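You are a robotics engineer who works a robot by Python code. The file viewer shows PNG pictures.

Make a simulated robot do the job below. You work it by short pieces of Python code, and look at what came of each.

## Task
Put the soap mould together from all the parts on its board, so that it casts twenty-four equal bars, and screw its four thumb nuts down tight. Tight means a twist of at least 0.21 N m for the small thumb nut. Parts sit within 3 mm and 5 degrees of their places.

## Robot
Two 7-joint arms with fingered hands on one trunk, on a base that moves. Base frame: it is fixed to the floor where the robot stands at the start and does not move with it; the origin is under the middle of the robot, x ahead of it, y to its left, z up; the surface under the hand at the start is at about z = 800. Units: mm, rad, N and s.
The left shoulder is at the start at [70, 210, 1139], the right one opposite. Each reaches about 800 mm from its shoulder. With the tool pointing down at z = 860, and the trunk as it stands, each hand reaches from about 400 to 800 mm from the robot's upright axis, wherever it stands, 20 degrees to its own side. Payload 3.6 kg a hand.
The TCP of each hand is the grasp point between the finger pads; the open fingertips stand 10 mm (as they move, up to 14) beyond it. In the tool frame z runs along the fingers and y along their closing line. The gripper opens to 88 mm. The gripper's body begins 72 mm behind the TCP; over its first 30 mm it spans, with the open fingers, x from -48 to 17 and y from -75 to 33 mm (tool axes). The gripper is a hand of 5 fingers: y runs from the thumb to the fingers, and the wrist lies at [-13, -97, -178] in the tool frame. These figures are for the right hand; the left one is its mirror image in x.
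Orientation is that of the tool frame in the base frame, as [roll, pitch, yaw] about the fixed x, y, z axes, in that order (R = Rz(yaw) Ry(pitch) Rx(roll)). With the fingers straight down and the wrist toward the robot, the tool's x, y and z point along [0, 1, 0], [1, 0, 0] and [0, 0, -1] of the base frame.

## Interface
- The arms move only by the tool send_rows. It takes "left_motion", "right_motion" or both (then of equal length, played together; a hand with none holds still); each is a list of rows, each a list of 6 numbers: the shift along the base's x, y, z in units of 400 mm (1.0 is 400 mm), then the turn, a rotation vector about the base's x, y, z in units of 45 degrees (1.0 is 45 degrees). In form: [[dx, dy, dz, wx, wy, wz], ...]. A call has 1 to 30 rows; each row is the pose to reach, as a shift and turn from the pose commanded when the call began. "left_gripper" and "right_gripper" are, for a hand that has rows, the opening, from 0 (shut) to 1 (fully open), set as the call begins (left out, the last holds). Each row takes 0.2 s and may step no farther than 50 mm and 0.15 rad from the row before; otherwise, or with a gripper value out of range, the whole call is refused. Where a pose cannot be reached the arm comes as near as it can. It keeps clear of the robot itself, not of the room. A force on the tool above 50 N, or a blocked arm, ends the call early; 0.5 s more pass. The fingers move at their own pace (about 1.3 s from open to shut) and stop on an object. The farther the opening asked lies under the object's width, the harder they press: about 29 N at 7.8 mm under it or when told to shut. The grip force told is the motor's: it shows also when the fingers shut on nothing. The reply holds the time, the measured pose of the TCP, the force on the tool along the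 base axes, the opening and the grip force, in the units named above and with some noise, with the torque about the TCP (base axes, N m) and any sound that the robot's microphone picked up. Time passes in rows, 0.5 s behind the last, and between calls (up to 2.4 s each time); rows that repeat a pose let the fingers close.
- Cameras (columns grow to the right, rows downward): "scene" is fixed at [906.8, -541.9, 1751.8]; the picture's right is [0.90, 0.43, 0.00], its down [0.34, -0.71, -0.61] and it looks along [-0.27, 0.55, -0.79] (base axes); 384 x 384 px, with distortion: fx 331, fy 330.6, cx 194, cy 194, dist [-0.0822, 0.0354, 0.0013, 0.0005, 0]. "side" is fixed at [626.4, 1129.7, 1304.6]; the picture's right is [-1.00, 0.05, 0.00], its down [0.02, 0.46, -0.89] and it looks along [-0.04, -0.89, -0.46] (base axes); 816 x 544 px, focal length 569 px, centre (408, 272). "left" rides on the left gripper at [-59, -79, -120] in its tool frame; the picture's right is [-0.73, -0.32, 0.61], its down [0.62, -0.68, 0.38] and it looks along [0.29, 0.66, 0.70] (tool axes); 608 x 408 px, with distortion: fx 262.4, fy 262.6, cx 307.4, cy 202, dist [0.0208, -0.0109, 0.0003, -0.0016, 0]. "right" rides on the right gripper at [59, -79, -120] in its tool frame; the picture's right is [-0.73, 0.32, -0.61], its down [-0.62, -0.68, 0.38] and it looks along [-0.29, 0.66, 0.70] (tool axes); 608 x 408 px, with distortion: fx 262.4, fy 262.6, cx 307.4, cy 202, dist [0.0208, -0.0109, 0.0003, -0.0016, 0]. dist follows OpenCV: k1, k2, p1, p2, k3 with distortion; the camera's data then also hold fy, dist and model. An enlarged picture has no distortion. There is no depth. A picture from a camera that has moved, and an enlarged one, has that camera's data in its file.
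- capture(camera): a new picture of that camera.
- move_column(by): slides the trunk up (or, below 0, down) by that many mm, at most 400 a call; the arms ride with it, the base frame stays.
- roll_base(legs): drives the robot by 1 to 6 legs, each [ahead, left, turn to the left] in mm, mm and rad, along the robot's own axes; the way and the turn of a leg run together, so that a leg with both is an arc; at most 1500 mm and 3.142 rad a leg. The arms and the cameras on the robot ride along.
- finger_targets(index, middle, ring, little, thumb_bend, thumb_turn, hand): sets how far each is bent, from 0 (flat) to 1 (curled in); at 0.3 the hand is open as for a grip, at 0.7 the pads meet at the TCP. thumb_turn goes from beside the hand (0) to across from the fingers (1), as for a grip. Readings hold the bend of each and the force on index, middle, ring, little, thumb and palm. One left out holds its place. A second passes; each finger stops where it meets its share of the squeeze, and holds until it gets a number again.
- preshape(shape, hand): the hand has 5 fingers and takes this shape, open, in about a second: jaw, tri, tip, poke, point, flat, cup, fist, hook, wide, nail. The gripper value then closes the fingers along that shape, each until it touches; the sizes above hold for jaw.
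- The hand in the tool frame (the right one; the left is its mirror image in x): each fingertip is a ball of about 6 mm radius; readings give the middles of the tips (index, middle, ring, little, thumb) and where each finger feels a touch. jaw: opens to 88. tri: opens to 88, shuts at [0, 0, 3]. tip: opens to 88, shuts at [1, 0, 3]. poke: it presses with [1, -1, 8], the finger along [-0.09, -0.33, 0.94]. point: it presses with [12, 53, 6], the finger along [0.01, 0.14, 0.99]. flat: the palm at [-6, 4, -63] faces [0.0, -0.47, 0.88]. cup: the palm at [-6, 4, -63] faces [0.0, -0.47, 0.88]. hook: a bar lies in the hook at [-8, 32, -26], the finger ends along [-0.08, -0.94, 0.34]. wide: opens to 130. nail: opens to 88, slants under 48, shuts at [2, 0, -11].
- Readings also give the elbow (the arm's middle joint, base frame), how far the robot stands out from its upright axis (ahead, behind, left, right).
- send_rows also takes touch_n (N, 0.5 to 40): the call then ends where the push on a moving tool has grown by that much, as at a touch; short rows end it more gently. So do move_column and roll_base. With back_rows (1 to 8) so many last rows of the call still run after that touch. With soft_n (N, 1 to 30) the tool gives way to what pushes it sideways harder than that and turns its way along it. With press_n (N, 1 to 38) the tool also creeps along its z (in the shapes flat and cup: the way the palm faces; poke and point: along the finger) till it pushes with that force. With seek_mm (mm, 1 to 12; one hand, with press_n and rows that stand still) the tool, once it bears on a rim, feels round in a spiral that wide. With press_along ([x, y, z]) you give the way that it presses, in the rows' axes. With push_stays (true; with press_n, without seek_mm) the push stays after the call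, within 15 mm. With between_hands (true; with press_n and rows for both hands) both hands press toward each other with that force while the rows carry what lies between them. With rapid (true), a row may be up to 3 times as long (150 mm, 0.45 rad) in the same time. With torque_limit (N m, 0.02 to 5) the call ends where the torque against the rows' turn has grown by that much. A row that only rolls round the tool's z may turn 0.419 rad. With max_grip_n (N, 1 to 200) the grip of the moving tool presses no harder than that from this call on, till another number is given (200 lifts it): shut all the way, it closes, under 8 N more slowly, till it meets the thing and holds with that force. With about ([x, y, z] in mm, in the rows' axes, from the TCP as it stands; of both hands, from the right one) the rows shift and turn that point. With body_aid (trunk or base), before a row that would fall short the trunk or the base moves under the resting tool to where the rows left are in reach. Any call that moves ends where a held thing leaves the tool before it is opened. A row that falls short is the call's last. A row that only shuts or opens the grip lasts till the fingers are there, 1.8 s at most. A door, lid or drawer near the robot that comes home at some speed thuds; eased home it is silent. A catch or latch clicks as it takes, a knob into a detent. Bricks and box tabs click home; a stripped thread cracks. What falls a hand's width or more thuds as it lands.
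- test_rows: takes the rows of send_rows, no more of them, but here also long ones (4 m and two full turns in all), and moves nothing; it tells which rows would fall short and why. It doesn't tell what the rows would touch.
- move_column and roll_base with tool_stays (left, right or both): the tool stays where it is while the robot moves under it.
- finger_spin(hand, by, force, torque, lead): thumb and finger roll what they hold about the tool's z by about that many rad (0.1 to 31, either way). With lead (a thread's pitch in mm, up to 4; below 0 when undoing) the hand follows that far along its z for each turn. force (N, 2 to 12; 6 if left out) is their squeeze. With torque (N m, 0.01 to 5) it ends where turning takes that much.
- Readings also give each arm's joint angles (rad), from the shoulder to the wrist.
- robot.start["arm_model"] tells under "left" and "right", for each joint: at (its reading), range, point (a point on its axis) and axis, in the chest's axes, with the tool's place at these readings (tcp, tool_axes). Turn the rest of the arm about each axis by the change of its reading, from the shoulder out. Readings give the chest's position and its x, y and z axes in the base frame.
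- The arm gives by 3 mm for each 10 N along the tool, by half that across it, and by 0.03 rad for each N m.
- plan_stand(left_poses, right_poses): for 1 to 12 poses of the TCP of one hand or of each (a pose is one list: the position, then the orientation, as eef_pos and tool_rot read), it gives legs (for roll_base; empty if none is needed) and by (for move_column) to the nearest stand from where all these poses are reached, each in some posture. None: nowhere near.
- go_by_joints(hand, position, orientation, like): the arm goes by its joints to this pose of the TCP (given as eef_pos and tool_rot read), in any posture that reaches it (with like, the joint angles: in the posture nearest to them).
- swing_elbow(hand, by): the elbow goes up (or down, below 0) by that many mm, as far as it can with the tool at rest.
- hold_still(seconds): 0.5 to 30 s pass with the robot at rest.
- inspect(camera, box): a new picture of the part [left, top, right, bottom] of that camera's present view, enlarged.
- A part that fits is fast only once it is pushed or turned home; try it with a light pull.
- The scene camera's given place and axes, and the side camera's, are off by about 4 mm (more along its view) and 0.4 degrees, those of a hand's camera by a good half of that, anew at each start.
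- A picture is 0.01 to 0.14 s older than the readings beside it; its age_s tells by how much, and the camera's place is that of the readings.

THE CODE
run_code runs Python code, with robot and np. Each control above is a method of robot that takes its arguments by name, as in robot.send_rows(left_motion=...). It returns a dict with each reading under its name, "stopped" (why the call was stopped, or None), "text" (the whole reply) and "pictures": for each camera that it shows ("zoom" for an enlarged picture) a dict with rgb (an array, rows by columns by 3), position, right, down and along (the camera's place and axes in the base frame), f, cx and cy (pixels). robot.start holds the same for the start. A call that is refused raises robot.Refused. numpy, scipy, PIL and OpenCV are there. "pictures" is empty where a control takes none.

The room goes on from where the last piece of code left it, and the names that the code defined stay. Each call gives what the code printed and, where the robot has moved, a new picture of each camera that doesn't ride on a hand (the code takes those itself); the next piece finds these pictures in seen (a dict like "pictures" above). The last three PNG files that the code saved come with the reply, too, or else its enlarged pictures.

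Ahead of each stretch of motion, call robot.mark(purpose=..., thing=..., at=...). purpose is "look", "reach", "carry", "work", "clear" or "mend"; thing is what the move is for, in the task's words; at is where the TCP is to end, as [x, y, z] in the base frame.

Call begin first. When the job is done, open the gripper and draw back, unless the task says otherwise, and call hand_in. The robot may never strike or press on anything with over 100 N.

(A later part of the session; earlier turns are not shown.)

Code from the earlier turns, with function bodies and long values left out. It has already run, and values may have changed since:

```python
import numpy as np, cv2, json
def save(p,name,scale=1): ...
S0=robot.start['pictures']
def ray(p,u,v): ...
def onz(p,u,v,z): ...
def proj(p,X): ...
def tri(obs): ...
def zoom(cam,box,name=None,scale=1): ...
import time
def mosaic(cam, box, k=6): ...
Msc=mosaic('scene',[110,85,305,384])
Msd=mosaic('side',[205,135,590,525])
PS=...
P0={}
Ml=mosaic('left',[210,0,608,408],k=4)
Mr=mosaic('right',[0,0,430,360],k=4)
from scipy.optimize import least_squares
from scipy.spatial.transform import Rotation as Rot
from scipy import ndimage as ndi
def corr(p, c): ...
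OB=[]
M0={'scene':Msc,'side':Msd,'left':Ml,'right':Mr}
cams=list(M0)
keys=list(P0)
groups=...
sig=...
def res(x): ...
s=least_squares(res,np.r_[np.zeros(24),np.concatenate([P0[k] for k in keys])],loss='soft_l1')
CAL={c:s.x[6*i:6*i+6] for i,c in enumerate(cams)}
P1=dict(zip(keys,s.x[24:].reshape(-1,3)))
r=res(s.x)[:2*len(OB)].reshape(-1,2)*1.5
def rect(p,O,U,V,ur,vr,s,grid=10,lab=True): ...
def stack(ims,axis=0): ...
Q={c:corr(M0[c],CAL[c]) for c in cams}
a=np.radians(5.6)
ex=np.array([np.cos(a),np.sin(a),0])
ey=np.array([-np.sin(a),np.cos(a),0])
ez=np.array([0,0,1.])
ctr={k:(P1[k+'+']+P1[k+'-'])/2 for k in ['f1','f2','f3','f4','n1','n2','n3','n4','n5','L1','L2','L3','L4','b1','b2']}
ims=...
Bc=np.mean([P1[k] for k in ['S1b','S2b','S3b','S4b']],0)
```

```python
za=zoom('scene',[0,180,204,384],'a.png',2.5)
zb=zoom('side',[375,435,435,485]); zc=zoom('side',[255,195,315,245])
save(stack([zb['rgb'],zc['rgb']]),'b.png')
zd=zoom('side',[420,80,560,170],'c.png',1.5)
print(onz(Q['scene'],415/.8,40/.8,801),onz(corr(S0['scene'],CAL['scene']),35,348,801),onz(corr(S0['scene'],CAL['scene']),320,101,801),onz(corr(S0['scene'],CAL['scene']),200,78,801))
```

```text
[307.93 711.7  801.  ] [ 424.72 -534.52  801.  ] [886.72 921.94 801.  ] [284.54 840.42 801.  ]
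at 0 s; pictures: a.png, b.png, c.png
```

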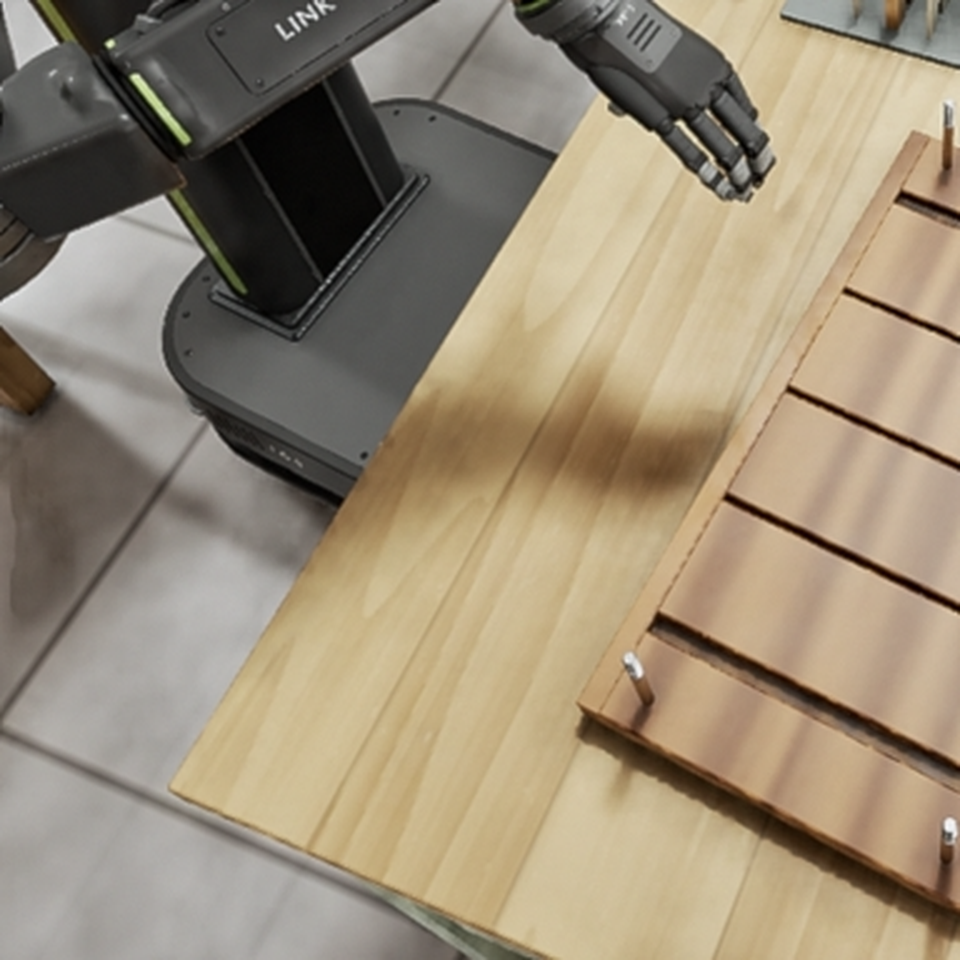

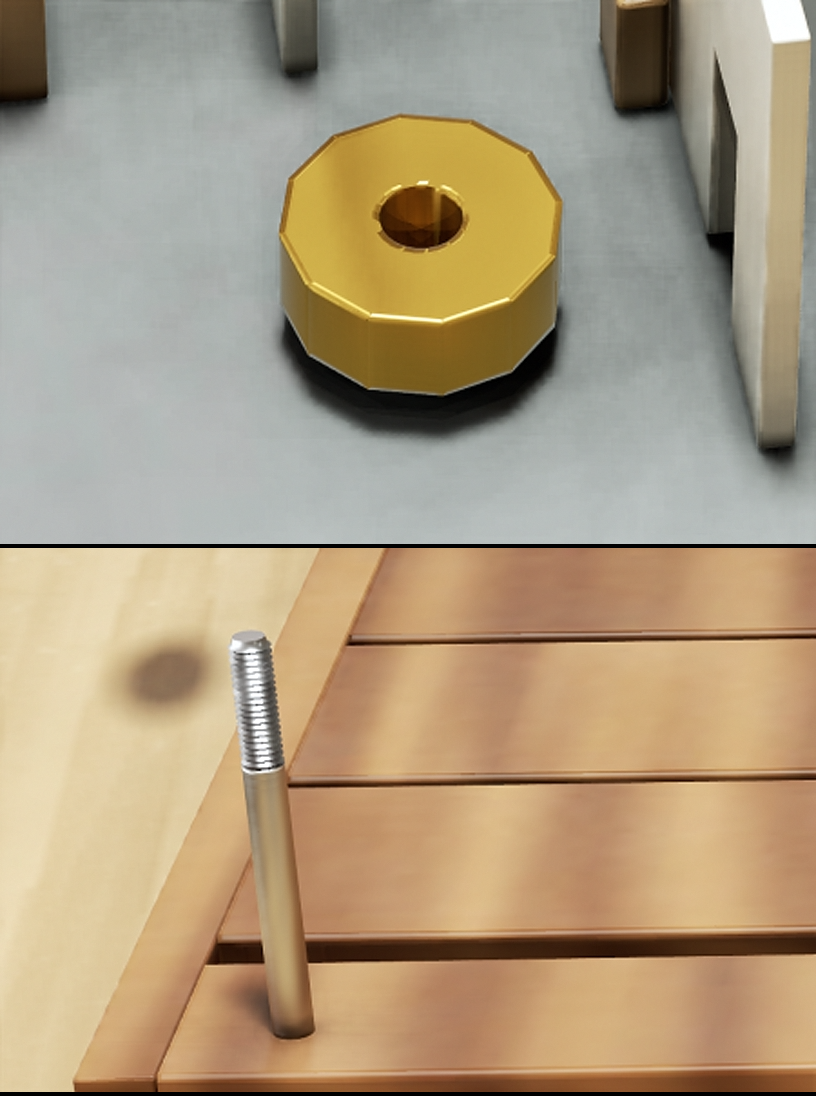

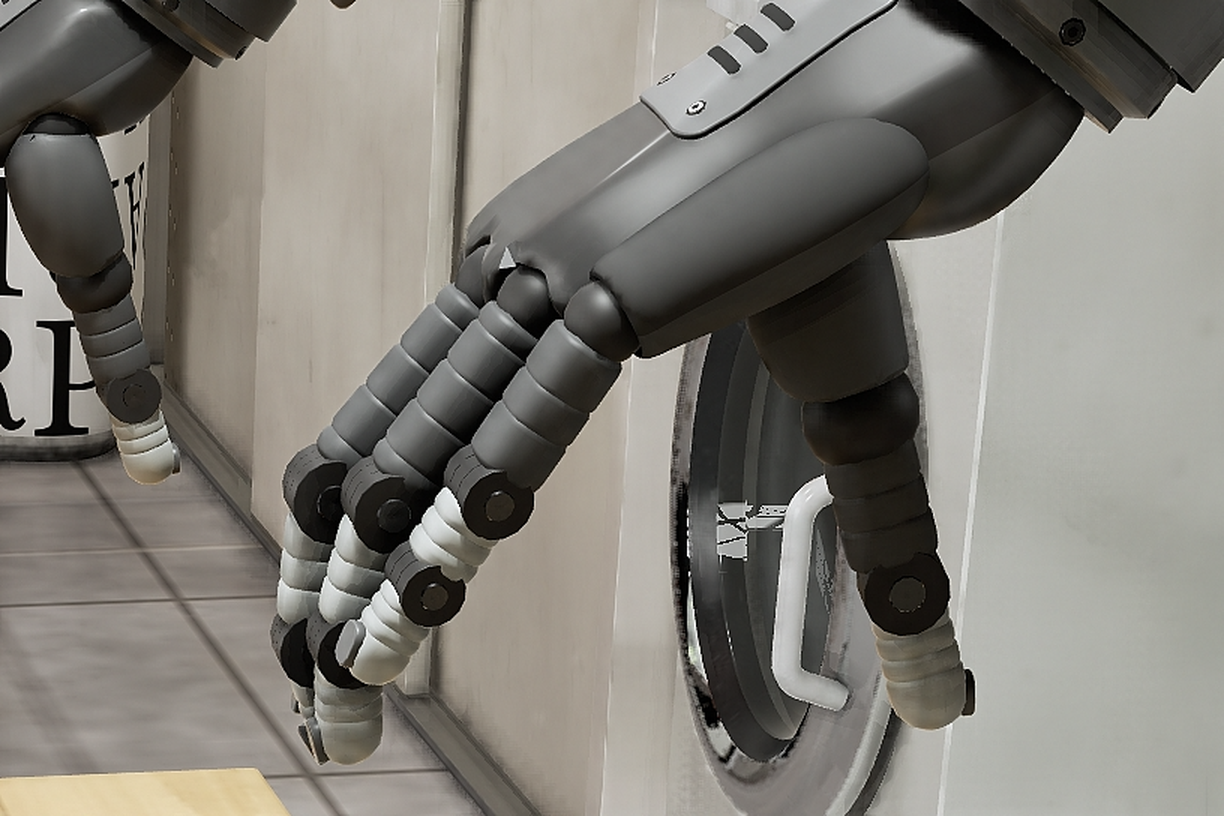

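```python
ze=zoom('scene',[60,320,124,384],'a.png',2)
zf=zoom('scene',[240,200,384,384],'b.png',2)
q=corr(za,CAL['scene'])
for zz in (0,200,400,700): print(zz,onz(q,380/2.5,885/2.5,zz),onz(q,480/2.5,958/2.5,zz))
print('base outline',[onz(q,u/2.5,v/2.5,190) for u,v in [(165,330),(200,400),(358,480),(420,100),(555,155),(295,335),(425,178)]])
q=corr(zc,CAL['side']); st=P1['S2t']
zs=np.arange(-26,-2,0.05); pr=proj(q,np.array([[st[0],st[1],st[2]+z] for z in zs])); print(pr[0],pr[-1])
g=q['rgb'].mean(2); prof=np.mean([ndi.map_coordinates(g,[pr[:,1]-.5,pr[:,0]-.5+d],order=1) for d in range(-8,9,2)],0); prof-=ndi.gaussian_filter1d(prof,40)
ps=np.arange(0.8,3,0.02); amp=[abs((prof*np.exp(2j*np.pi*zs/p)).sum()) for p in ps]; print('pitch',ps[np.argmax(amp)])
qs=corr(S0['side'],CAL['side'])
for u,v in [(612,130),(655,167),(722,167),(700,170),(690,215)]:
    o,d=ray(qs,u,v); print((u,v),[o+d*(y-o[1])/d[1] for y in (0,120)])
```

```text
0 [ 284.14 -511.03    0.  ] [ 417.01 -520.44    0.  ]
200 [ 355.08 -514.48  200.  ] [ 472.8  -522.81  200.  ]
400 [ 426.02 -517.92  400.  ] [ 528.59 -525.19  400.  ]
700 [ 532.43 -523.09  700.  ] [ 612.26 -528.75  700.  ]
base outline [array([-237.02, -157.93,  190.  ]), array([-138.7 , -208.76,  190.  ]), array([  82.24, -207.51,  190.  ]), array([-175.98,  243.96,  190.  ]), array([ 32.02, 247.11, 190.  ]), array([-96.35, -97.55, 190.  ]), array([-94.99, 146.98, 190.  ])]
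[261.93 227.12] [247.71 105.17]
pitch 1.2600000000000005
(612, 130) [array([ 163.2 ,    0.  , 1032.38]), array([ 212.35,  120.  , 1061.21])]
(655, 167) [array([ 59.19,   0.  , 954.59]), array([119.4, 120. , 991.7])]
(722, 167) [array([-84.1 ,   0.  , 952.79]), array([ -8.65, 120.  , 990.09])]
(700, 170) [array([-38.44,   0.  , 946.91]), array([ 32.16, 120.  , 984.83])]
(690, 215) [array([-40.6,   0. , 846. ]), array([ 30.22, 120.  , 894.65])]
at 0 s; pictures: a.png, b.png
```

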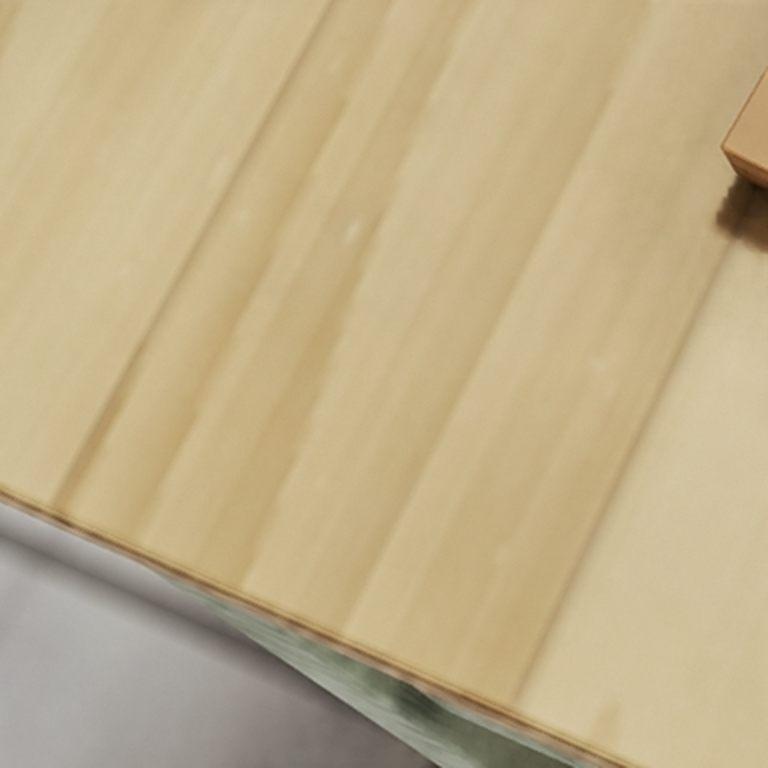

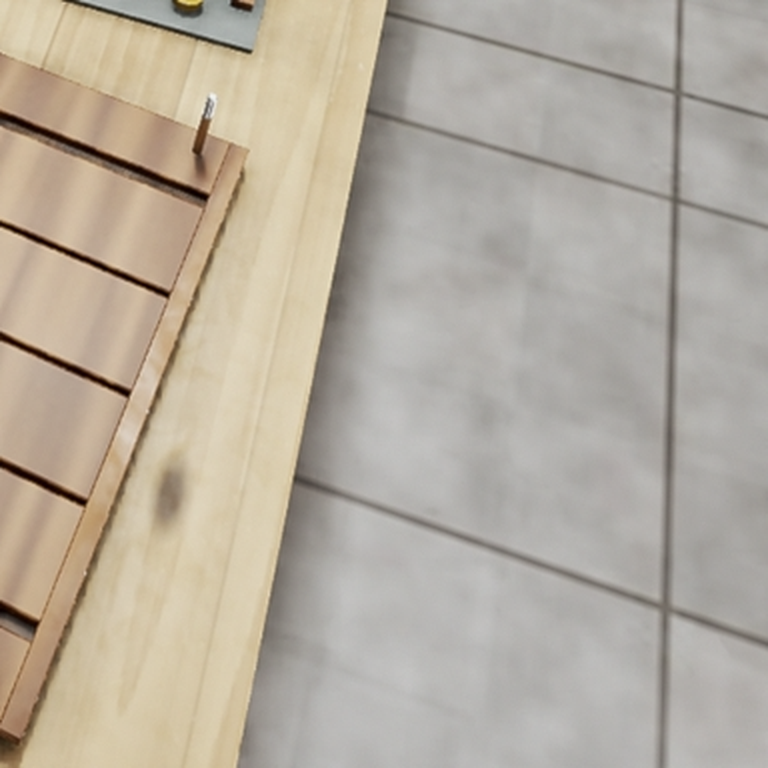

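```python
AM=robot.start['arm_model']
def rv(v): return Rot.from_rotvec(v).as_matrix()
def Rx(d): return rv([np.radians(d),0,0])
def Ry(d): return rv([0,np.radians(d),0])
def Rz(d): return rv([0,0,np.radians(d)])
RN=np.array([[0,1,0],[1,0,0],[0,0,-1.]])   # fingers down, wrist toward robot (columns: tool x,y,z)
KM={}
for h in ('left','right'):
    m=AM[h]; ax=np.array(m['axis']); ax/=np.linalg.norm(ax,axis=1)[:,None]
    T=np.array(m['tool_axes']).T; U,_,Vt=np.linalg.svd(T)
    KM[h]=dict(at=np.array(m['at']),rng=np.array(m['range']),pt=np.array(m['point']),ax=ax,tcp=np.array(m['tcp']),T=U@Vt)
def rod(a,t):
    K=np.array([[0,-a[2],a[1]],[a[2],0,-a[0]],[-a[1],a[0],0]]); return np.eye(3)+np.sin(t)*K+(1-np.cos(t))*K@K
def fk(h,q):
    m=KM[h]; Rr=np.eye(3); t=np.zeros(3); P=[];A=[]
    for i in range(7):
        P.append(Rr@m['pt'][i]+t); A.append(Rr@m['ax'][i])
        Ri=rod(m['ax'][i],q[i]-m['at'][i]); t=Rr@(m['pt'][i]-Ri@m['pt'][i])+t; Rr=Rr@Ri
    return Rr@m['tcp']+t,Rr@m['T'],np.array(P),np.array(A)
def ik(h,p,Rt,q0,it=80):
    m=KM[h]; q=np.array(q0,float); lo,hi=m['rng'].T
    for k in range(it):
        x,Rr,P,A=fk(h,q); e=np.r_[(p-x)/300,Rot.from_matrix(Rt@Rr.T).as_rotvec()]
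        J=np.concatenate([np.cross(A,x-P)/300,A],1).T
        g=np.exp(-(q-lo)/0.25)-np.exp(-(hi-q)/0.25); g[3]=-np.exp(-(hi[3]-q[3])/0.25)
        Jp=J.T@np.linalg.inv(J@J.T+1e-3*np.eye(6))
        dq=Jp@e+(0.25 if k<it-12 else 0)*(np.eye(7)-np.linalg.pinv(J)@J)@g
        dq*=min(1,0.3/max(1e-9,np.abs(dq).max())); q=np.clip(q+dq,lo,hi)
    x,Rr,P,A=fk(h,q); err=np.linalg.norm(p-x)+300*np.linalg.norm(Rot.from_matrix(Rt@Rr.T).as_rotvec())
    return q,err,np.minimum(q-lo,hi-q),P
def chk(h,p,Rt,stand,q0=None):
    bx,by,hd,dz=stand; B=Rz(hd)
    q,err,mg,P=ik(h,B.T@(np.array(p,float)-[bx+2,by,1139.4+dz]),B.T@Rt,KM[h]['at'] if q0 is None else q0)
    return q,err,mg,(B@P.T).T+[bx+2,by,1139.4+dz]
def show(h,p,Rt,stand,q0=None,tag=''):
    q,err,mg,P=chk(h,p,Rt,stand,q0); print(tag,h,'err %.1f'%err,'q',q,'minmargin %.2f@%d'%(mg.min(),mg.argmin()+1),'elbow',P[3].round(0)); return q
st=(105,-40,5.4,0)
for t in (0,20,30):
  for y in (-337,-166,5): show('right',[755,y,868],Ry(-t)@Rz(90)@RN,st,tag='place t%d y%d'%(t,y))
for k in ['f2','f4','n2','n4']: show('left',ctr[k]-[0,0,12],Rz(5.6)@RN,st,tag=k)
for x in (480,560):
  for z in (1000,1080):
    show('left',[x,20,z],Rz(5.4)@Rx(-90)@RN,st,tag='ho %d %d'%(x,z)); show('right',[x,-20,z],Rz(5.4)@Rx(90)@RN,st,tag='ho')
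```

```text
place t0 y-337 right err 44.4 q [ 1.41  0.58 -1.62  0.33  2.28 -1.41 -1.79] minmargin 0.00@6 elbow [ 475. -360. 1095.]
place t0 y-166 right err 0.0 q [ 1.44  0.46 -1.66  0.7   2.26 -1.22 -1.42] minmargin 0.19@6 elbow [ 487. -328. 1099.]
place t0 y5 right err 0.2 q [ 1.39 -0.07 -1.38  0.19  1.98 -1.25 -1.36] minmargin 0.16@4 elbow [ 488. -166. 1092.]
place t20 y-337 right err 0.0 q [ 1.33  0.92 -1.49  0.98  2.19 -1.06 -1.77] minmargin 0.35@6 elbow [ 418. -449. 1091.]
place t20 y-166 right err 0.0 q [ 1.36  0.73 -1.55  1.23  1.95 -0.82 -1.31] minmargin 0.59@6 elbow [ 453. -402. 1090.]
place t20 y5 right err 0.0 q [ 1.39  0.33 -1.6   1.07  1.76 -0.74 -0.99] minmargin 0.67@6 elbow [ 494. -288. 1087.]
place t30 y-337 right err 0.0 q [ 1.2   1.02 -1.35  1.17  2.12 -0.89 -1.82] minmargin 0.53@6 elbow [ 391. -472. 1079.]
place t30 y-166 right err 0.0 q [ 1.34  0.81 -1.57  1.39  1.8  -0.63 -1.27] minmargin 0.78@6 elbow [ 439. -423. 1086.]
place t30 y5 right err 0.0 q [ 1.4   0.4  -1.65  1.25  1.49 -0.57 -0.81] minmargin 0.80@2 elbow [ 490. -309. 1087.]
f2 left err 0.0 q [-0.88  2.19  0.33  2.19  0.61 -0.68  1.71] minmargin 0.27@1 elbow [ 291.  433. 1238.]
f4 left err 0.0 q [-0.99  2.32  0.43  1.94  0.78 -0.56  1.61] minmargin 0.16@1 elbow [ 330.  409. 1238.]
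n2 left err 0.0 q [ 0.32  1.73 -0.81  1.65  1.77 -0.44 -0.09] minmargin 0.83@2 elbow [ 135.  481. 1174.]
n4 left err 0.0 q [ 0.37  1.41 -0.51  1.43  1.49 -0.77 -0.08] minmargin 0.64@6 elbow [ 172.  479. 1090.]
ho 480 1000 left err 412.5 q [-1.15  2.1   0.84  2.51 -0.94 -0.84  3.  ] minmargin 0.00@1 elbow [ 297.  443. 1194.]
ho right err 0.0 q [ 0.15  0.88 -0.7   2.44  0.23 -0.29  2.11] minmargin 0.07@4 elbow [ 269. -463.  936.]
ho 480 1080 left err 329.4 q [-1.15  1.94  1.16  2.51 -0.45 -0.6   3.  ] minmargin 0.00@1 elbow [ 256.  462. 1185.]
ho right err 54.2 q [ 0.37  0.91 -0.64  2.51  0.42 -0.52  2.17] minmargin 0.00@4 elbow [ 311. -465.  960.]
ho 560 1000 left err 11.4 q [-1.15  2.56  0.46  2.17  2.03  1.02  1.16] minmargin 0.00@1 elbow [ 389.  357. 1224.]
ho right err 0.0 q [ 0.46  0.87 -0.83  2.19  0.51 -0.18  1.99] minmargin 0.33@4 elbow [ 326. -453.  956.]
ho 560 1080 left err 0.0 q [-1.    2.37  0.61  2.28  2.16  0.75  1.11] minmargin 0.15@1 elbow [ 342.  395. 1246.]
ho right err 0.0 q [ 0.64  0.9  -0.78  2.3   0.63 -0.37  2.07] minmargin 0.21@4 elbow [ 354. -458.  987.]
at 0 s; pictures: none, as the robot has not moved
```

```python
def rpy(a): return Rot.from_euler('xyz',a).as_matrix()
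def rd(n=3):
    rs=[robot.inspect(camera='scene',box=[0,0,64,64]) for _ in range(n)]
    o={'raw':rs[-1]}
    for h in ('left','right'):
        o[h]=(np.mean([r[h+'_eef_pos'] for r in rs],0),Rot.from_euler('xyz',[r[h+'_tool_rot'] for r in rs]).mean().as_matrix())
        for k in ('fingertips','force','finger forces','width','joint angles','wrist_torque'): o[h+'_'+k]=np.mean([r[h+'_'+k] for r in rs],0)
    o['base']=np.mean([r['robot x, y, heading'] for r in rs],0); o['chest']=np.mean([r['chest position'] for r in rs],0); o['rs']=rs
    return o
t=time.time(); o=rd(8); print(time.time()-t)
print(np.array([list(r['right_eef_pos'])+list(np.array(r['right_tool_rot'])*1000)+list(r['robot x, y, heading']) for r in o['rs']]))
print(np.std([r['right_fingertips'] for r in o['rs']],0))
def path(start,wps,v=40.,w=0.125,blend=25.,nmin=2,ease=2.0):
    # wps: list of (pos,R[,speed mm/row]); returns poses, one a row, with rounded corners and eased ends
    pts=[start]+[x[:2] for x in wps]; Pp=[];Qq=[];dur=[]
    R0=start[1]
    for i in range(len(wps)):
        a,b=pts[i],pts[i+1]; vi=wps[i][2] if len(wps[i])>2 else v
        r=Rot.from_matrix(b[1]@a[1].T).as_rotvec(); d=np.array(b[0],float)-a[0]
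        T=max(np.linalg.norm(d)/vi,np.linalg.norm(r)/w,0.05); n=int(np.ceil(T*20))
        for s in (np.arange(n)+1)/n:
            Pp.append(a[0]+d*s); Qq.append(Rot.from_matrix(rv(r*s)@a[1]@R0.T).as_rotvec())
    X=np.vstack([np.r_[start[0],0,0,0],np.c_[np.array(Pp),np.array(Qq)]])
    k=int(ease*20)
    if k>1:
        X=np.vstack([np.repeat(X[:1],k,0),X,np.repeat(X[-1:],k,0)])
        X=np.stack([np.convolve(X[:,j],np.ones(k)/k,'valid') for j in range(6)],1)
    n=max(nmin,int(np.ceil((len(X)-1)/20)))
    idx=np.linspace(0,len(X)-1,n+1)[1:]
    Y=np.stack([np.interp(idx,np.arange(len(X)),X[:,j]) for j in range(6)],1)
    return [(y[:3],rv(y[3:])@R0) for y in Y]
def rows(start,poses): return [[float(x) for x in np.r_[(p-start[0])/400,Rot.from_matrix(Rm@start[1].T).as_rotvec()/(np.pi/4)]] for p,Rm in poses]
def resamp(start,poses,n):
    if len(poses)==n: return poses
    X=np.vstack([np.zeros(6),np.array(rows(start,poses))]); idx=np.linspace(0,len(poses),n+1)[1:]
    Y=np.stack([np.interp(idx,np.arange(len(X)),X[:,j]) for j in range(6)],1)
    return [(start[0]+y[:3]*400,rv(y[3:]*np.pi/4)@start[1]) for y in Y]
def brief(r,hs=('left','right')):
    print('t=%.1f stopped=%s'%(r['time_s'],r['stopped']))
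    for l in r['text'].split('\n'):
        if not any(l.startswith(p) for p in ('left_','right_','time_s','trunk travel','robot x','stands out','chest')): print('  >',l)
    for h in hs: print('  ',h,np.array(r[h+'_eef_pos']),np.degrees(r[h+'_tool_rot']),'F',np.array(r[h+'_force']),'M',np.array(r[h+'_wrist_torque']),'w',r[h+'_width'],'grip',r[h+'_finger_force'],np.array(r[h+'_finger forces']),'q',np.array(r[h+'_joint angles']))
def go(left=None,right=None,lg=None,rg=None,test=False,o=None,v=40.,w=0.125,ease=2.0,quiet=False,**kw):
    o=o or rd(3); ps={}
    for h,wp in (('left',left),('right',right)):
        if wp is not None: ps[h]=path(o[h],wp,v=v,w=w,ease=ease)
    n=max(len(p) for p in ps.values()); ps={h:resamp(o[h],p,n) for h,p in ps.items()}
    if test:
        m=min(n,30); r=robot.test_rows(**{h+'_motion':rows(o[h],resamp(o[h],p,m)) for h,p in ps.items()}); print(n,'rows;',r['text'][:900]); return r
    nch=int(np.ceil(n/30)); cuts=np.linspace(0,n,nch+1).astype(int); st={h:o[h] for h in ps}
    for i in range(nch):
        a={h+'_motion':rows(st[h],p[cuts[i]:cuts[i+1]]) for h,p in ps.items()}
        if i==0:
            if lg is not None: a['left_gripper']=lg
            if rg is not None: a['right_gripper']=rg
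        r=robot.send_rows(**a,**kw); st={h:p[cuts[i+1]-1] for h,p in ps.items()}
        if r['stopped']: break
    if not quiet: print(n,'rows'); brief(r,list(ps))
    return r
st=(105,-40,5.4,0)
for t in (20,30):
 for x,y,z in ((540,60,1030),(600,60,1030),(600,60,1080),(560,100,1000)):
    show('left',[x,y+18,z],Rz(5.4)@Rx(-90+t)@RN,st,tag='ho t%d %d %d'%(t,x,z)); show('right',[x,y-18,z],Rz(5.4)@Rx(90-t)@RN,st,tag='ho')
 for k in ['f2','f4','n2','n4']: show('left',ctr[k]-[0,0,12],Rz(5.6)@Rx(t)@RN,st,tag=k)
go(right=[(np.array([400,-150,960.]),Rx(15)@RN)],test=True)
```

```text
Traceback (most recent call last):
  File "code14", line 10, in <module>
    t=time.time(); o=rd(8); print(time.time()-t)
                     ~~^^^
  File "code14", line 6, in rd
    o[h]=(np.mean([r[h+'_eef_pos'] for r in rs],0),Rot.from_euler('xyz',[r[h+'_tool_rot'] for r in rs]).mean().as_matrix())
                   ~^^^^^^^^^^^^^^
KeyError: 'left_eef_pos'
at 0 s; pictures: 121_zoom.png, 122_zoom.png, 123_zoom.png
```

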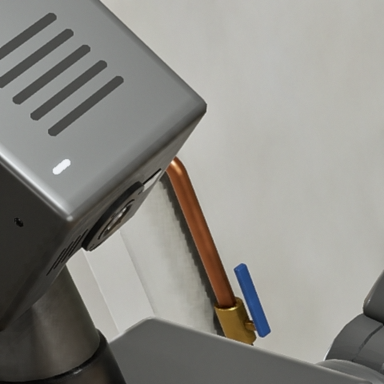

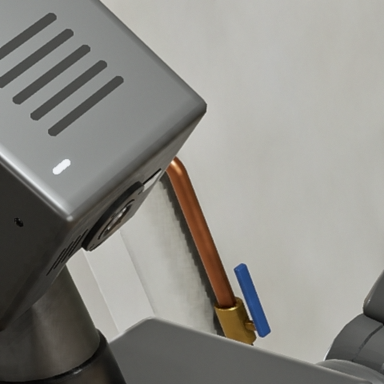

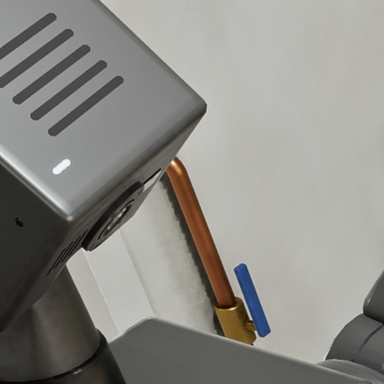

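```python
r=robot.capture(camera='right'); print(r.keys(), r['text'])
for i in range(4):
    p=robot.capture(camera='right')['pictures']['right']; print(p['position'],p['right']*1000,p['along']*1000)
r=robot.inspect(camera='right',box=[0,0,100,68]); print(r.keys(), r['text'])
r=robot.test_rows(right_motion=[[0,0,0,0,0,0]]); print(r.keys(), r['text'])
print([a for a in dir(robot) if not a.startswith('_')])
save(np.zeros((8,8,3),np.uint8),'a.png')
```

```text
dict_keys(['stopped', 'text', 'taken', 'pictures']) taken
[ 476.3  -59.9 1128.5] [ 324.3 -724.8  607.9] [ 655.9 -290.8 -696.6]
[ 476.3  -59.9 1128.5] [ 324.3 -724.8  607.9] [ 655.9 -290.8 -696.6]
[ 476.3  -59.9 1128.5] [ 324.3 -724.8  607.9] [ 655.9 -290.8 -696.6]
[ 476.3  -59.9 1128.5] [ 324.3 -724.8  607.9] [ 655.9 -290.8 -696.6]
dict_keys(['stopped', 'text', '5.93 times; it has an f, cx and cy of its own', 'pictures']) 5.93 times; it has an f, cx and cy of its own
dict_keys(['stopped', 'text', 'every row is in reach', 'right fingertips at the last pose, as now bent (base frame)', 'pictures']) every row is in reach
right fingertips at the last pose, as now bent (base frame): [[603.0, -114.0, 1007.0], [604.0, -128.0, 1006.0], [604.0, -142.0, 1009.0], [602.0, -155.0, 1025.0], [504.0, -119.0, 1008.0]]
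['Refused', 'start']
at 0 s; pictures: scene, side, a.png
```

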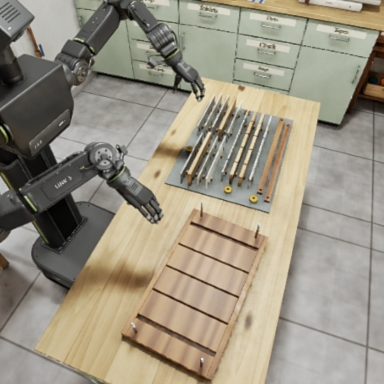

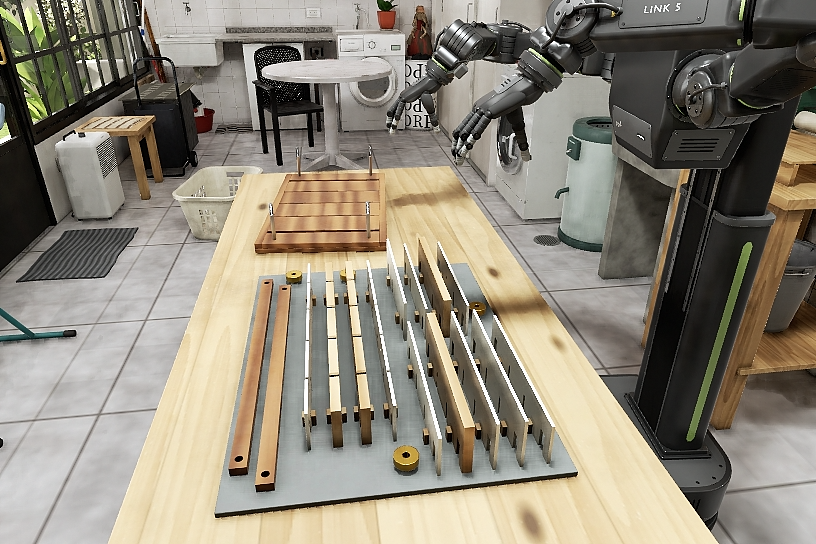

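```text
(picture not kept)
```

```python
LAST=robot.start
def meas(h,r=None):
    r=r or LAST; return (np.array(r[h+'_eef_pos'],float),rpy(r[h+'_tool_rot']))
CMD={h:(meas(h)[0],RN.copy()) for h in ('left','right')}
def path(start,wps,v=40.,w=0.125,nmin=1,ease=2.0):
    pts=[start]+[x[:2] for x in wps]; Pp=[];Qq=[]
    R0=start[1]
    for i in range(len(wps)):
        a,b=pts[i],pts[i+1]; vi=wps[i][2] if len(wps[i])>2 else v
        r=Rot.from_matrix(b[1]@a[1].T).as_rotvec(); d=np.array(b[0],float)-a[0]
        T=max(np.linalg.norm(d)/vi,np.linalg.norm(r)/w,0.05); n=int(np.ceil(T*20))
        for s in (np.arange(n)+1)/n:
            Pp.append(a[0]+d*s); Qq.append(Rot.from_matrix(rv(r*s)@a[1]@R0.T).as_rotvec())
    X=np.vstack([np.r_[start[0],0,0,0],np.c_[np.array(Pp),np.array(Qq)]])
    k=int(ease*20)
    if k>1:
        X=np.vstack([np.repeat(X[:1],k-1,0),X,np.repeat(X[-1:],k-1,0)])
        X=np.stack([np.convolve(X[:,j],np.ones(k)/k,'valid') for j in range(6)],1)
    n=max(nmin,int(np.ceil((len(X)-1)/20-1e-6)))
    idx=np.linspace(0,len(X)-1,n+1)[1:]
    Y=np.stack([np.interp(idx,np.arange(len(X)),X[:,j]) for j in range(6)],1)
    return [(y[:3],rv(y[3:])@R0) for y in Y]
def rows(start,poses): return [[float(x) for x in np.r_[(p-start[0])/400,Rot.from_matrix(Rm@start[1].T).as_rotvec()/(np.pi/4)]] for p,Rm in poses]
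def resamp(start,poses,n):
    if len(poses)==n: return poses
    X=np.vstack([np.zeros(6),np.array(rows(start,poses))]); idx=np.linspace(0,len(poses),n+1)[1:]
    Y=np.stack([np.interp(idx,np.arange(len(X)),X[:,j]) for j in range(6)],1)
    return [(start[0]+y[:3]*400,rv(y[3:]*np.pi/4)@start[1]) for y in Y]
def brief(r,hs=('left','right')):
    print('t=%.1f stopped=%s'%(r['time_s'],r['stopped']))
    for l in r['text'].split('\n'):
        if not any(l.startswith(p) for p in ('left_','right_','time_s','trunk travel','robot x','stands out','chest')): print('  >',l)
    for h in hs:
        m=meas(h,r)
        print('  ',h,m[0],'dev',m[0]-CMD[h][0],np.degrees(Rot.from_matrix(m[1]@CMD[h][1].T).as_rotvec()),'F',np.array(r[h+'_force']),'M',np.array(r[h+'_wrist_torque']),'w',r[h+'_width'],'grip',r[h+'_finger_force'],np.array(r[h+'_finger forces']),'q',np.array(r[h+'_joint angles']))
LOG=[]
def go(left=None,right=None,lg=None,rg=None,test=False,v=40.,w=0.125,ease=2.0,quiet=False,nmin=1,**kw):
    global LAST
    ps={}
    for h,wp in (('left',left),('right',right)):
        if wp is not None: ps[h]=path(CMD[h],wp,v=v,w=w,ease=ease,nmin=nmin)
    n=max(len(p) for p in ps.values()); ps={h:resamp(CMD[h],p,n) for h,p in ps.items()}
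    if test:
        m=min(n,30); r=robot.test_rows(**{h+'_motion':rows(CMD[h],resamp(CMD[h],p,m)) for h,p in ps.items()}); print(n,'rows;',r['text'][:900]); return r
    nch=int(np.ceil(n/30)); cuts=np.linspace(0,n,nch+1).astype(int)
    for i in range(nch):
        a={h+'_motion':rows(CMD[h],p[cuts[i]:cuts[i+1]]) for h,p in ps.items()}
        if i==0:
            if lg is not None: a['left_gripper']=float(lg)
            if rg is not None: a['right_gripper']=float(rg)
        r=robot.send_rows(**a,**kw); LAST=r; LOG.append(r)
        for h,p in ps.items(): CMD[h]=p[cuts[i+1]-1]
        if r['stopped']: break
    if not quiet: print(n,'rows'); brief(r,list(ps))
    if r['stopped'] or 'press_n' in kw or 'soft_n' in kw:
        for h in ps: CMD[h]=meas(h)
    return r
def mark(purpose,thing,at): robot.mark(purpose=purpose,thing=thing,at=[float(round(x,1)) for x in at])
st=(105,-40,5.4,0)
for t in (20,30):
 for x,y,z in ((540,60,1030),(600,60,1030),(600,60,1080),(560,100,1000)):
    show('left',[x,y+18,z],Rz(5.4)@Rx(-90+t)@RN,st,tag='ho t%d %d %d'%(t,x,z)); show('right',[x,y-18,z],Rz(5.4)@Rx(90-t)@RN,st,tag='ho')
 for k in ['f2','f4','n2','n4']: show('left',ctr[k]-[0,0,12],Rz(5.6)@Rx(t)@RN,st,tag=k)
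r=go(right=[(np.array([400,-150,960.]),Rx(15)@RN)],test=True)
```

```text
ho t20 540 1030 left err 69.8 q [-1.15  1.94  0.96  2.35 -0.18 -0.23  3.  ] minmargin 0.00@1 elbow [ 256.  463. 1180.]
ho right err 0.0 q [ 0.96  0.77 -1.15  2.32  0.46 -0.74  2.14] minmargin 0.19@4 elbow [ 413. -419. 1013.]
ho t20 600 1030 left err 0.0 q [-0.93  2.31  0.54  2.11  2.01  0.38  1.11] minmargin 0.23@1 elbow [ 322.  408. 1251.]
ho right err 0.0 q [ 1.05  0.75 -1.18  2.1   0.62 -0.59  2.  ] minmargin 0.41@4 elbow [ 428. -411. 1029.]
ho t20 600 1080 left err 0.0 q [-0.8   2.27  0.58  2.14  2.05  0.25  1.15] minmargin 0.30@2 elbow [ 299.  415. 1268.]
ho right err 0.0 q [ 1.22  0.76 -1.21  2.12  0.74 -0.65  2.04] minmargin 0.39@4 elbow [ 441. -413. 1067.]
ho t20 560 1000 left err 0.0 q [-0.87  2.16  0.36  2.2   1.78  0.42  1.17] minmargin 0.28@1 elbow [ 285.  437. 1235.]
ho right err 0.0 q [ 0.91  0.62 -1.17  2.16  0.37 -0.72  2.09] minmargin 0.35@4 elbow [ 424. -378.  985.]
f2 left err 0.0 q [-0.99  2.4   0.44  2.22  0.66 -1.06  1.68] minmargin 0.16@1 elbow [ 345.  392. 1246.]
f4 left err 0.0 q [-1.07  2.47  0.53  1.97  0.78 -0.94  1.54] minmargin 0.08@1 elbow [ 366.  376. 1237.]
n2 left err 0.0 q [ 0.21  1.75 -0.72  1.86  0.82 -0.58  0.65] minmargin 0.66@4 elbow [ 139.  480. 1179.]
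n4 left err 0.0 q [-0.71  1.91  0.11  1.65  0.93 -0.46  0.74] minmargin 0.44@1 elbow [ 217.  471. 1201.]
ho t30 540 1030 left err 0.0 q [-1.    2.03  0.8   2.36  0.29 -0.28  2.63] minmargin 0.15@4 elbow [ 269.  453. 1207.]
ho right err 0.0 q [ 1.25  0.78 -1.36  2.32  0.56 -0.85  2.17] minmargin 0.19@4 elbow [ 440. -416. 1071.]
ho t30 600 1030 left err 0.0 q [-1.1   2.15  0.89  2.13  0.37 -0.18  2.59] minmargin 0.05@1 elbow [ 306.  434. 1210.]
ho right err 0.0 q [ 1.28  0.75 -1.35  2.11  0.71 -0.71  2.  ] minmargin 0.41@4 elbow [ 446. -408. 1076.]
ho t30 600 1080 left err 0.0 q [-0.67  2.37  0.5   2.14  2.26  0.17  0.97] minmargin 0.19@2 elbow [ 296.  392. 1306.]
ho right err 0.0 q [ 1.46  0.75 -1.39  2.11  0.85 -0.73  2.02] minmargin 0.40@4 elbow [ 453. -409. 1119.]
ho t30 560 1000 left err 0.0 q [-1.08  1.96  0.77  2.23  0.24 -0.13  2.56] minmargin 0.07@1 elbow [ 257.  462. 1186.]
ho right err 0.0 q [ 1.16  0.62 -1.36  2.17  0.47 -0.84  2.14] minmargin 0.34@4 elbow [ 454. -376. 1041.]
f2 left err 0.0 q [-1.06  2.51  0.48  2.2   0.7  -1.23  1.67] minmargin 0.05@2 elbow [ 373.  366. 1244.]
f4 left err 0.0 q [-1.13  2.55  0.56  1.95  0.79 -1.12  1.51] minmargin 0.01@2 elbow [ 387.  355. 1232.]
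n2 left err 0.0 q [ 0.14  1.71 -0.65  1.93  0.55 -0.75  0.78] minmargin 0.58@4 elbow [ 144.  481. 1170.]
n4 left err 0.0 q [-0.77  1.96  0.12  1.72  0.62 -0.61  1.  ] minmargin 0.38@1 elbow [ 232.  466. 1207.]
7 rows; right hand would fall short: row 7 (row 7: joint 4 at its end (1 is at the shoulder); short by 7.0 mm and 0.017 rad; the last pose is in reach with the trunk moved by 50.0 mm; with body_aid the robot looks for a place from which the rows are in reach)
right fingertips at the last pose, as now bent (base frame): [[449.0, -145.0, 959.0], [450.0, -158.0, 954.0], [450.0, -173.0, 954.0], [448.0, -189.0, 966.0], [350.0, -150.0, 959.0]]
at 0 s; pictures: scene, side
```

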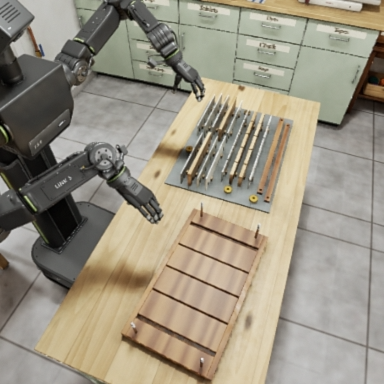

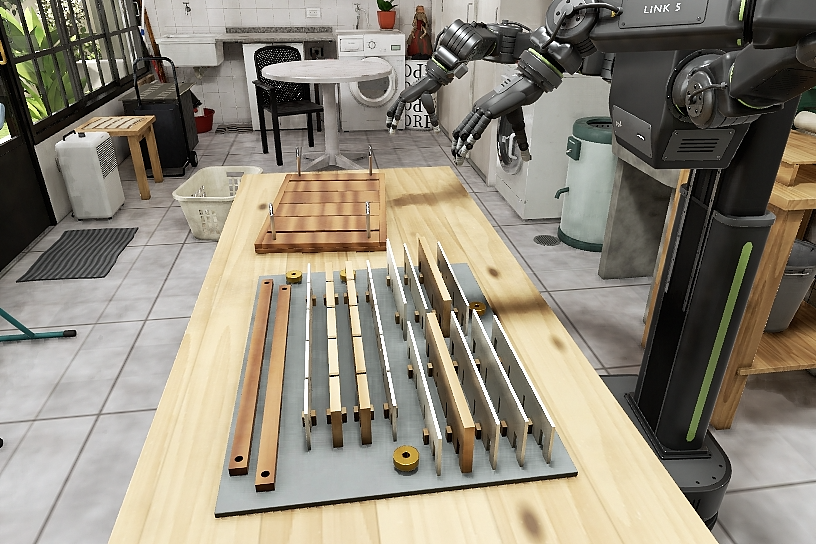

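```python
tg=(np.array([400,-170,950.]),Rz(35)@RN)
r=go(right=[tg],test=True)
if 'every row' in r['text']:
    mark('look','table front, room for the base',tg[0])
    r=go(right=[tg],rg=0.35)
    R1=robot.capture(camera='right')['pictures']['right']; save(R1,'a.png',2)
```

```text
7 rows; every row is in reach
right fingertips at the last pose, as now bent (base frame): [[437.0, -138.0, 948.0], [446.0, -149.0, 947.0], [454.0, -161.0, 950.0], [460.0, -172.0, 966.0], [359.0, -199.0, 949.0]]
7 rows
t=2.8 stopped=None
  > right joints allow a turn about the tool's z of: [0.175, -2.443]
   right [ 401.  -170.7  949.4] dev [ 1.  -0.7 -0.6] [-0.17  0.14  0.02] F [ 0.8 -0.1 -0.4] M [ 0.    0.01 -0.03] w 31.4 grip 0.0 [0.  0.1 0.1 0.  0.1 0. ] q [ 1.6   1.27 -1.66  2.45  1.14 -1.    0.69]
at 3 s; pictures: scene, side, a.png
```

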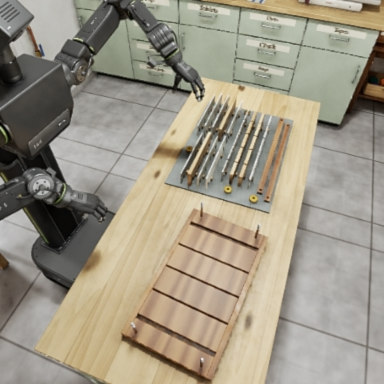

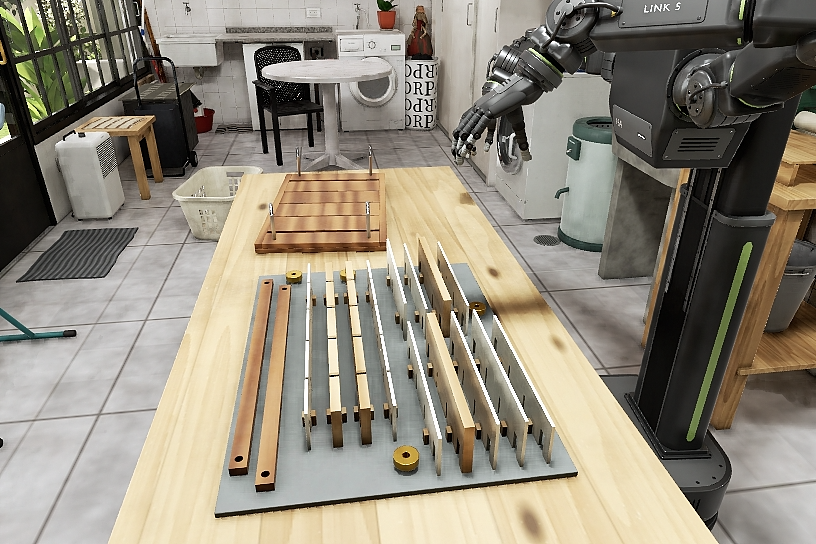

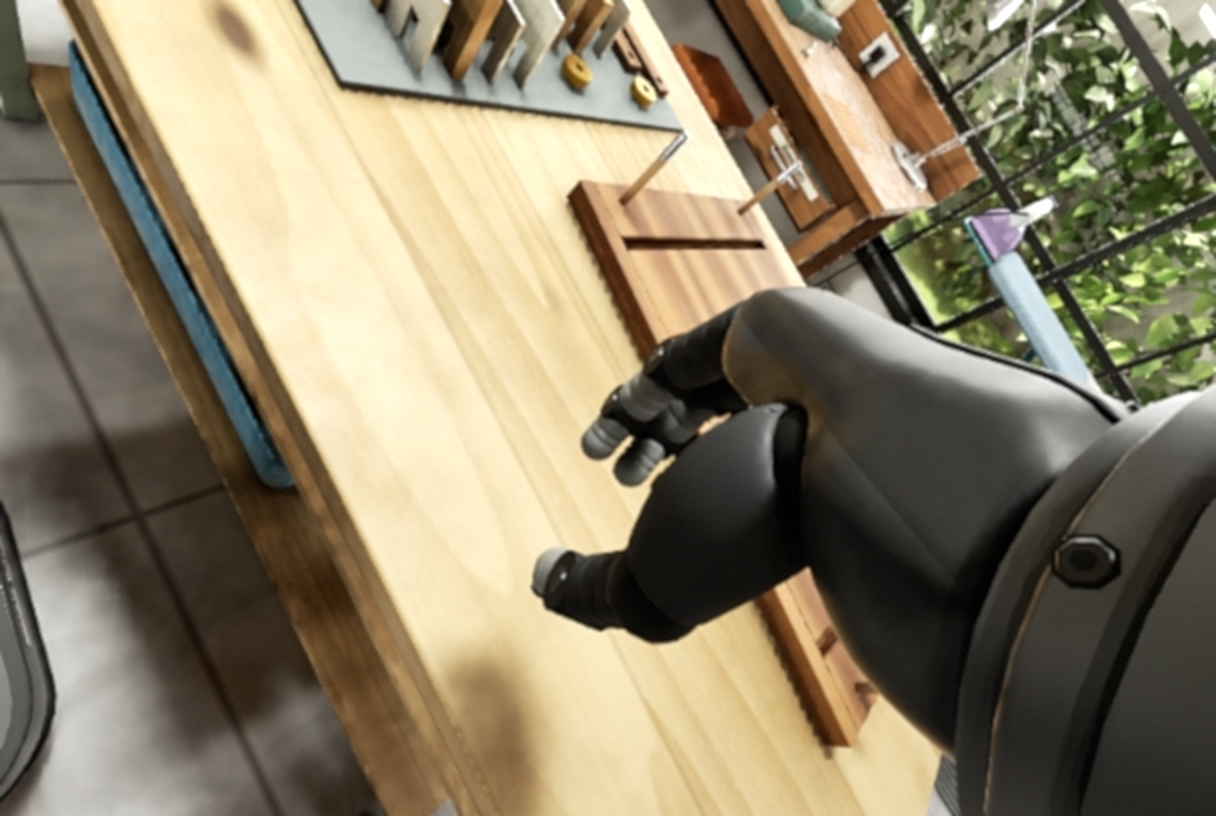

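```python
q=corr(R1,CAL['right']); nn=np.array([np.cos(np.radians(5.35)),np.sin(np.radians(5.35)),0])
for zz in (100,150,200,250):
    pts=[onz(q,u/2,v/2,zz) for u,v in [(30,68),(220,480),(385,812)]]; print('shelf',zz,[p.round(0) for p in pts],[round(p@nn) for p in pts])
    pts=[onz(q,u/2,v/2,zz) for u,v in [(0,505),(30,600),(55,700),(40,750),(5,800)]]; print('base',zz,[p.round(0) for p in pts])
print('leg foot',onz(q,35/2,118/2,0),onz(q,5/2,118/2,0),onz(q,35/2,118/2,0)@nn)
print('top edge',[onz(q,u/2,v/2,801)@nn for u,v in [(80,5),(300,450),(490,800)]])
za=zoom('right',[0,230,150,408],'a.png',1.5)
zb=zoom('scene',[20,190,130,300],'b.png',2.5)
zc=zoom('right',[250,160,400,340],'c.png',1.5)
```

```text
shelf 100 [array([374., 831., 100.]), array([437.,  82., 100.]), array([ 496., -463.,  100.])] [450, 443, 451]
base 100 [array([221., 121., 100.]), array([224.,  -5., 100.]), array([ 222., -128.,  100.]), array([ 200., -174.,  100.]), array([ 165., -207.,  100.])]
shelf 150 [array([370., 780., 150.]), array([430.,  69., 150.]), array([ 486., -448.,  150.])] [441, 435, 442]
base 150 [array([225., 106., 150.]), array([228., -13., 150.]), array([ 226., -130.,  150.]), array([ 205., -173.,  150.]), array([ 173., -205.,  150.])]
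shelf 200 [array([367., 728., 200.]), array([423.,  56., 200.]), array([ 476., -433.,  200.])] [433, 427, 434]
base 200 [array([230.,  91., 200.]), array([232., -22., 200.]), array([ 230., -132.,  200.]), array([ 211., -173.,  200.]), array([ 180., -203.,  200.])]
shelf 250 [array([363., 677., 250.]), array([416.,  43., 250.]), array([ 467., -417.,  250.])] [424, 419, 426]
base 250 [array([234.,  76., 250.]), array([236., -30., 250.]), array([ 234., -134.,  250.]), array([ 216., -173.,  250.]), array([ 187., -201.,  250.])]
leg foot [367.69 822.06   0.  ] [330.35 815.25   0.  ] 442.7312631738678
top edge [np.float64(361.68941877424265), np.float64(362.17917307959715), np.float64(369.3738107433605)]
at 3 s; pictures: a.png, b.png, c.png
```

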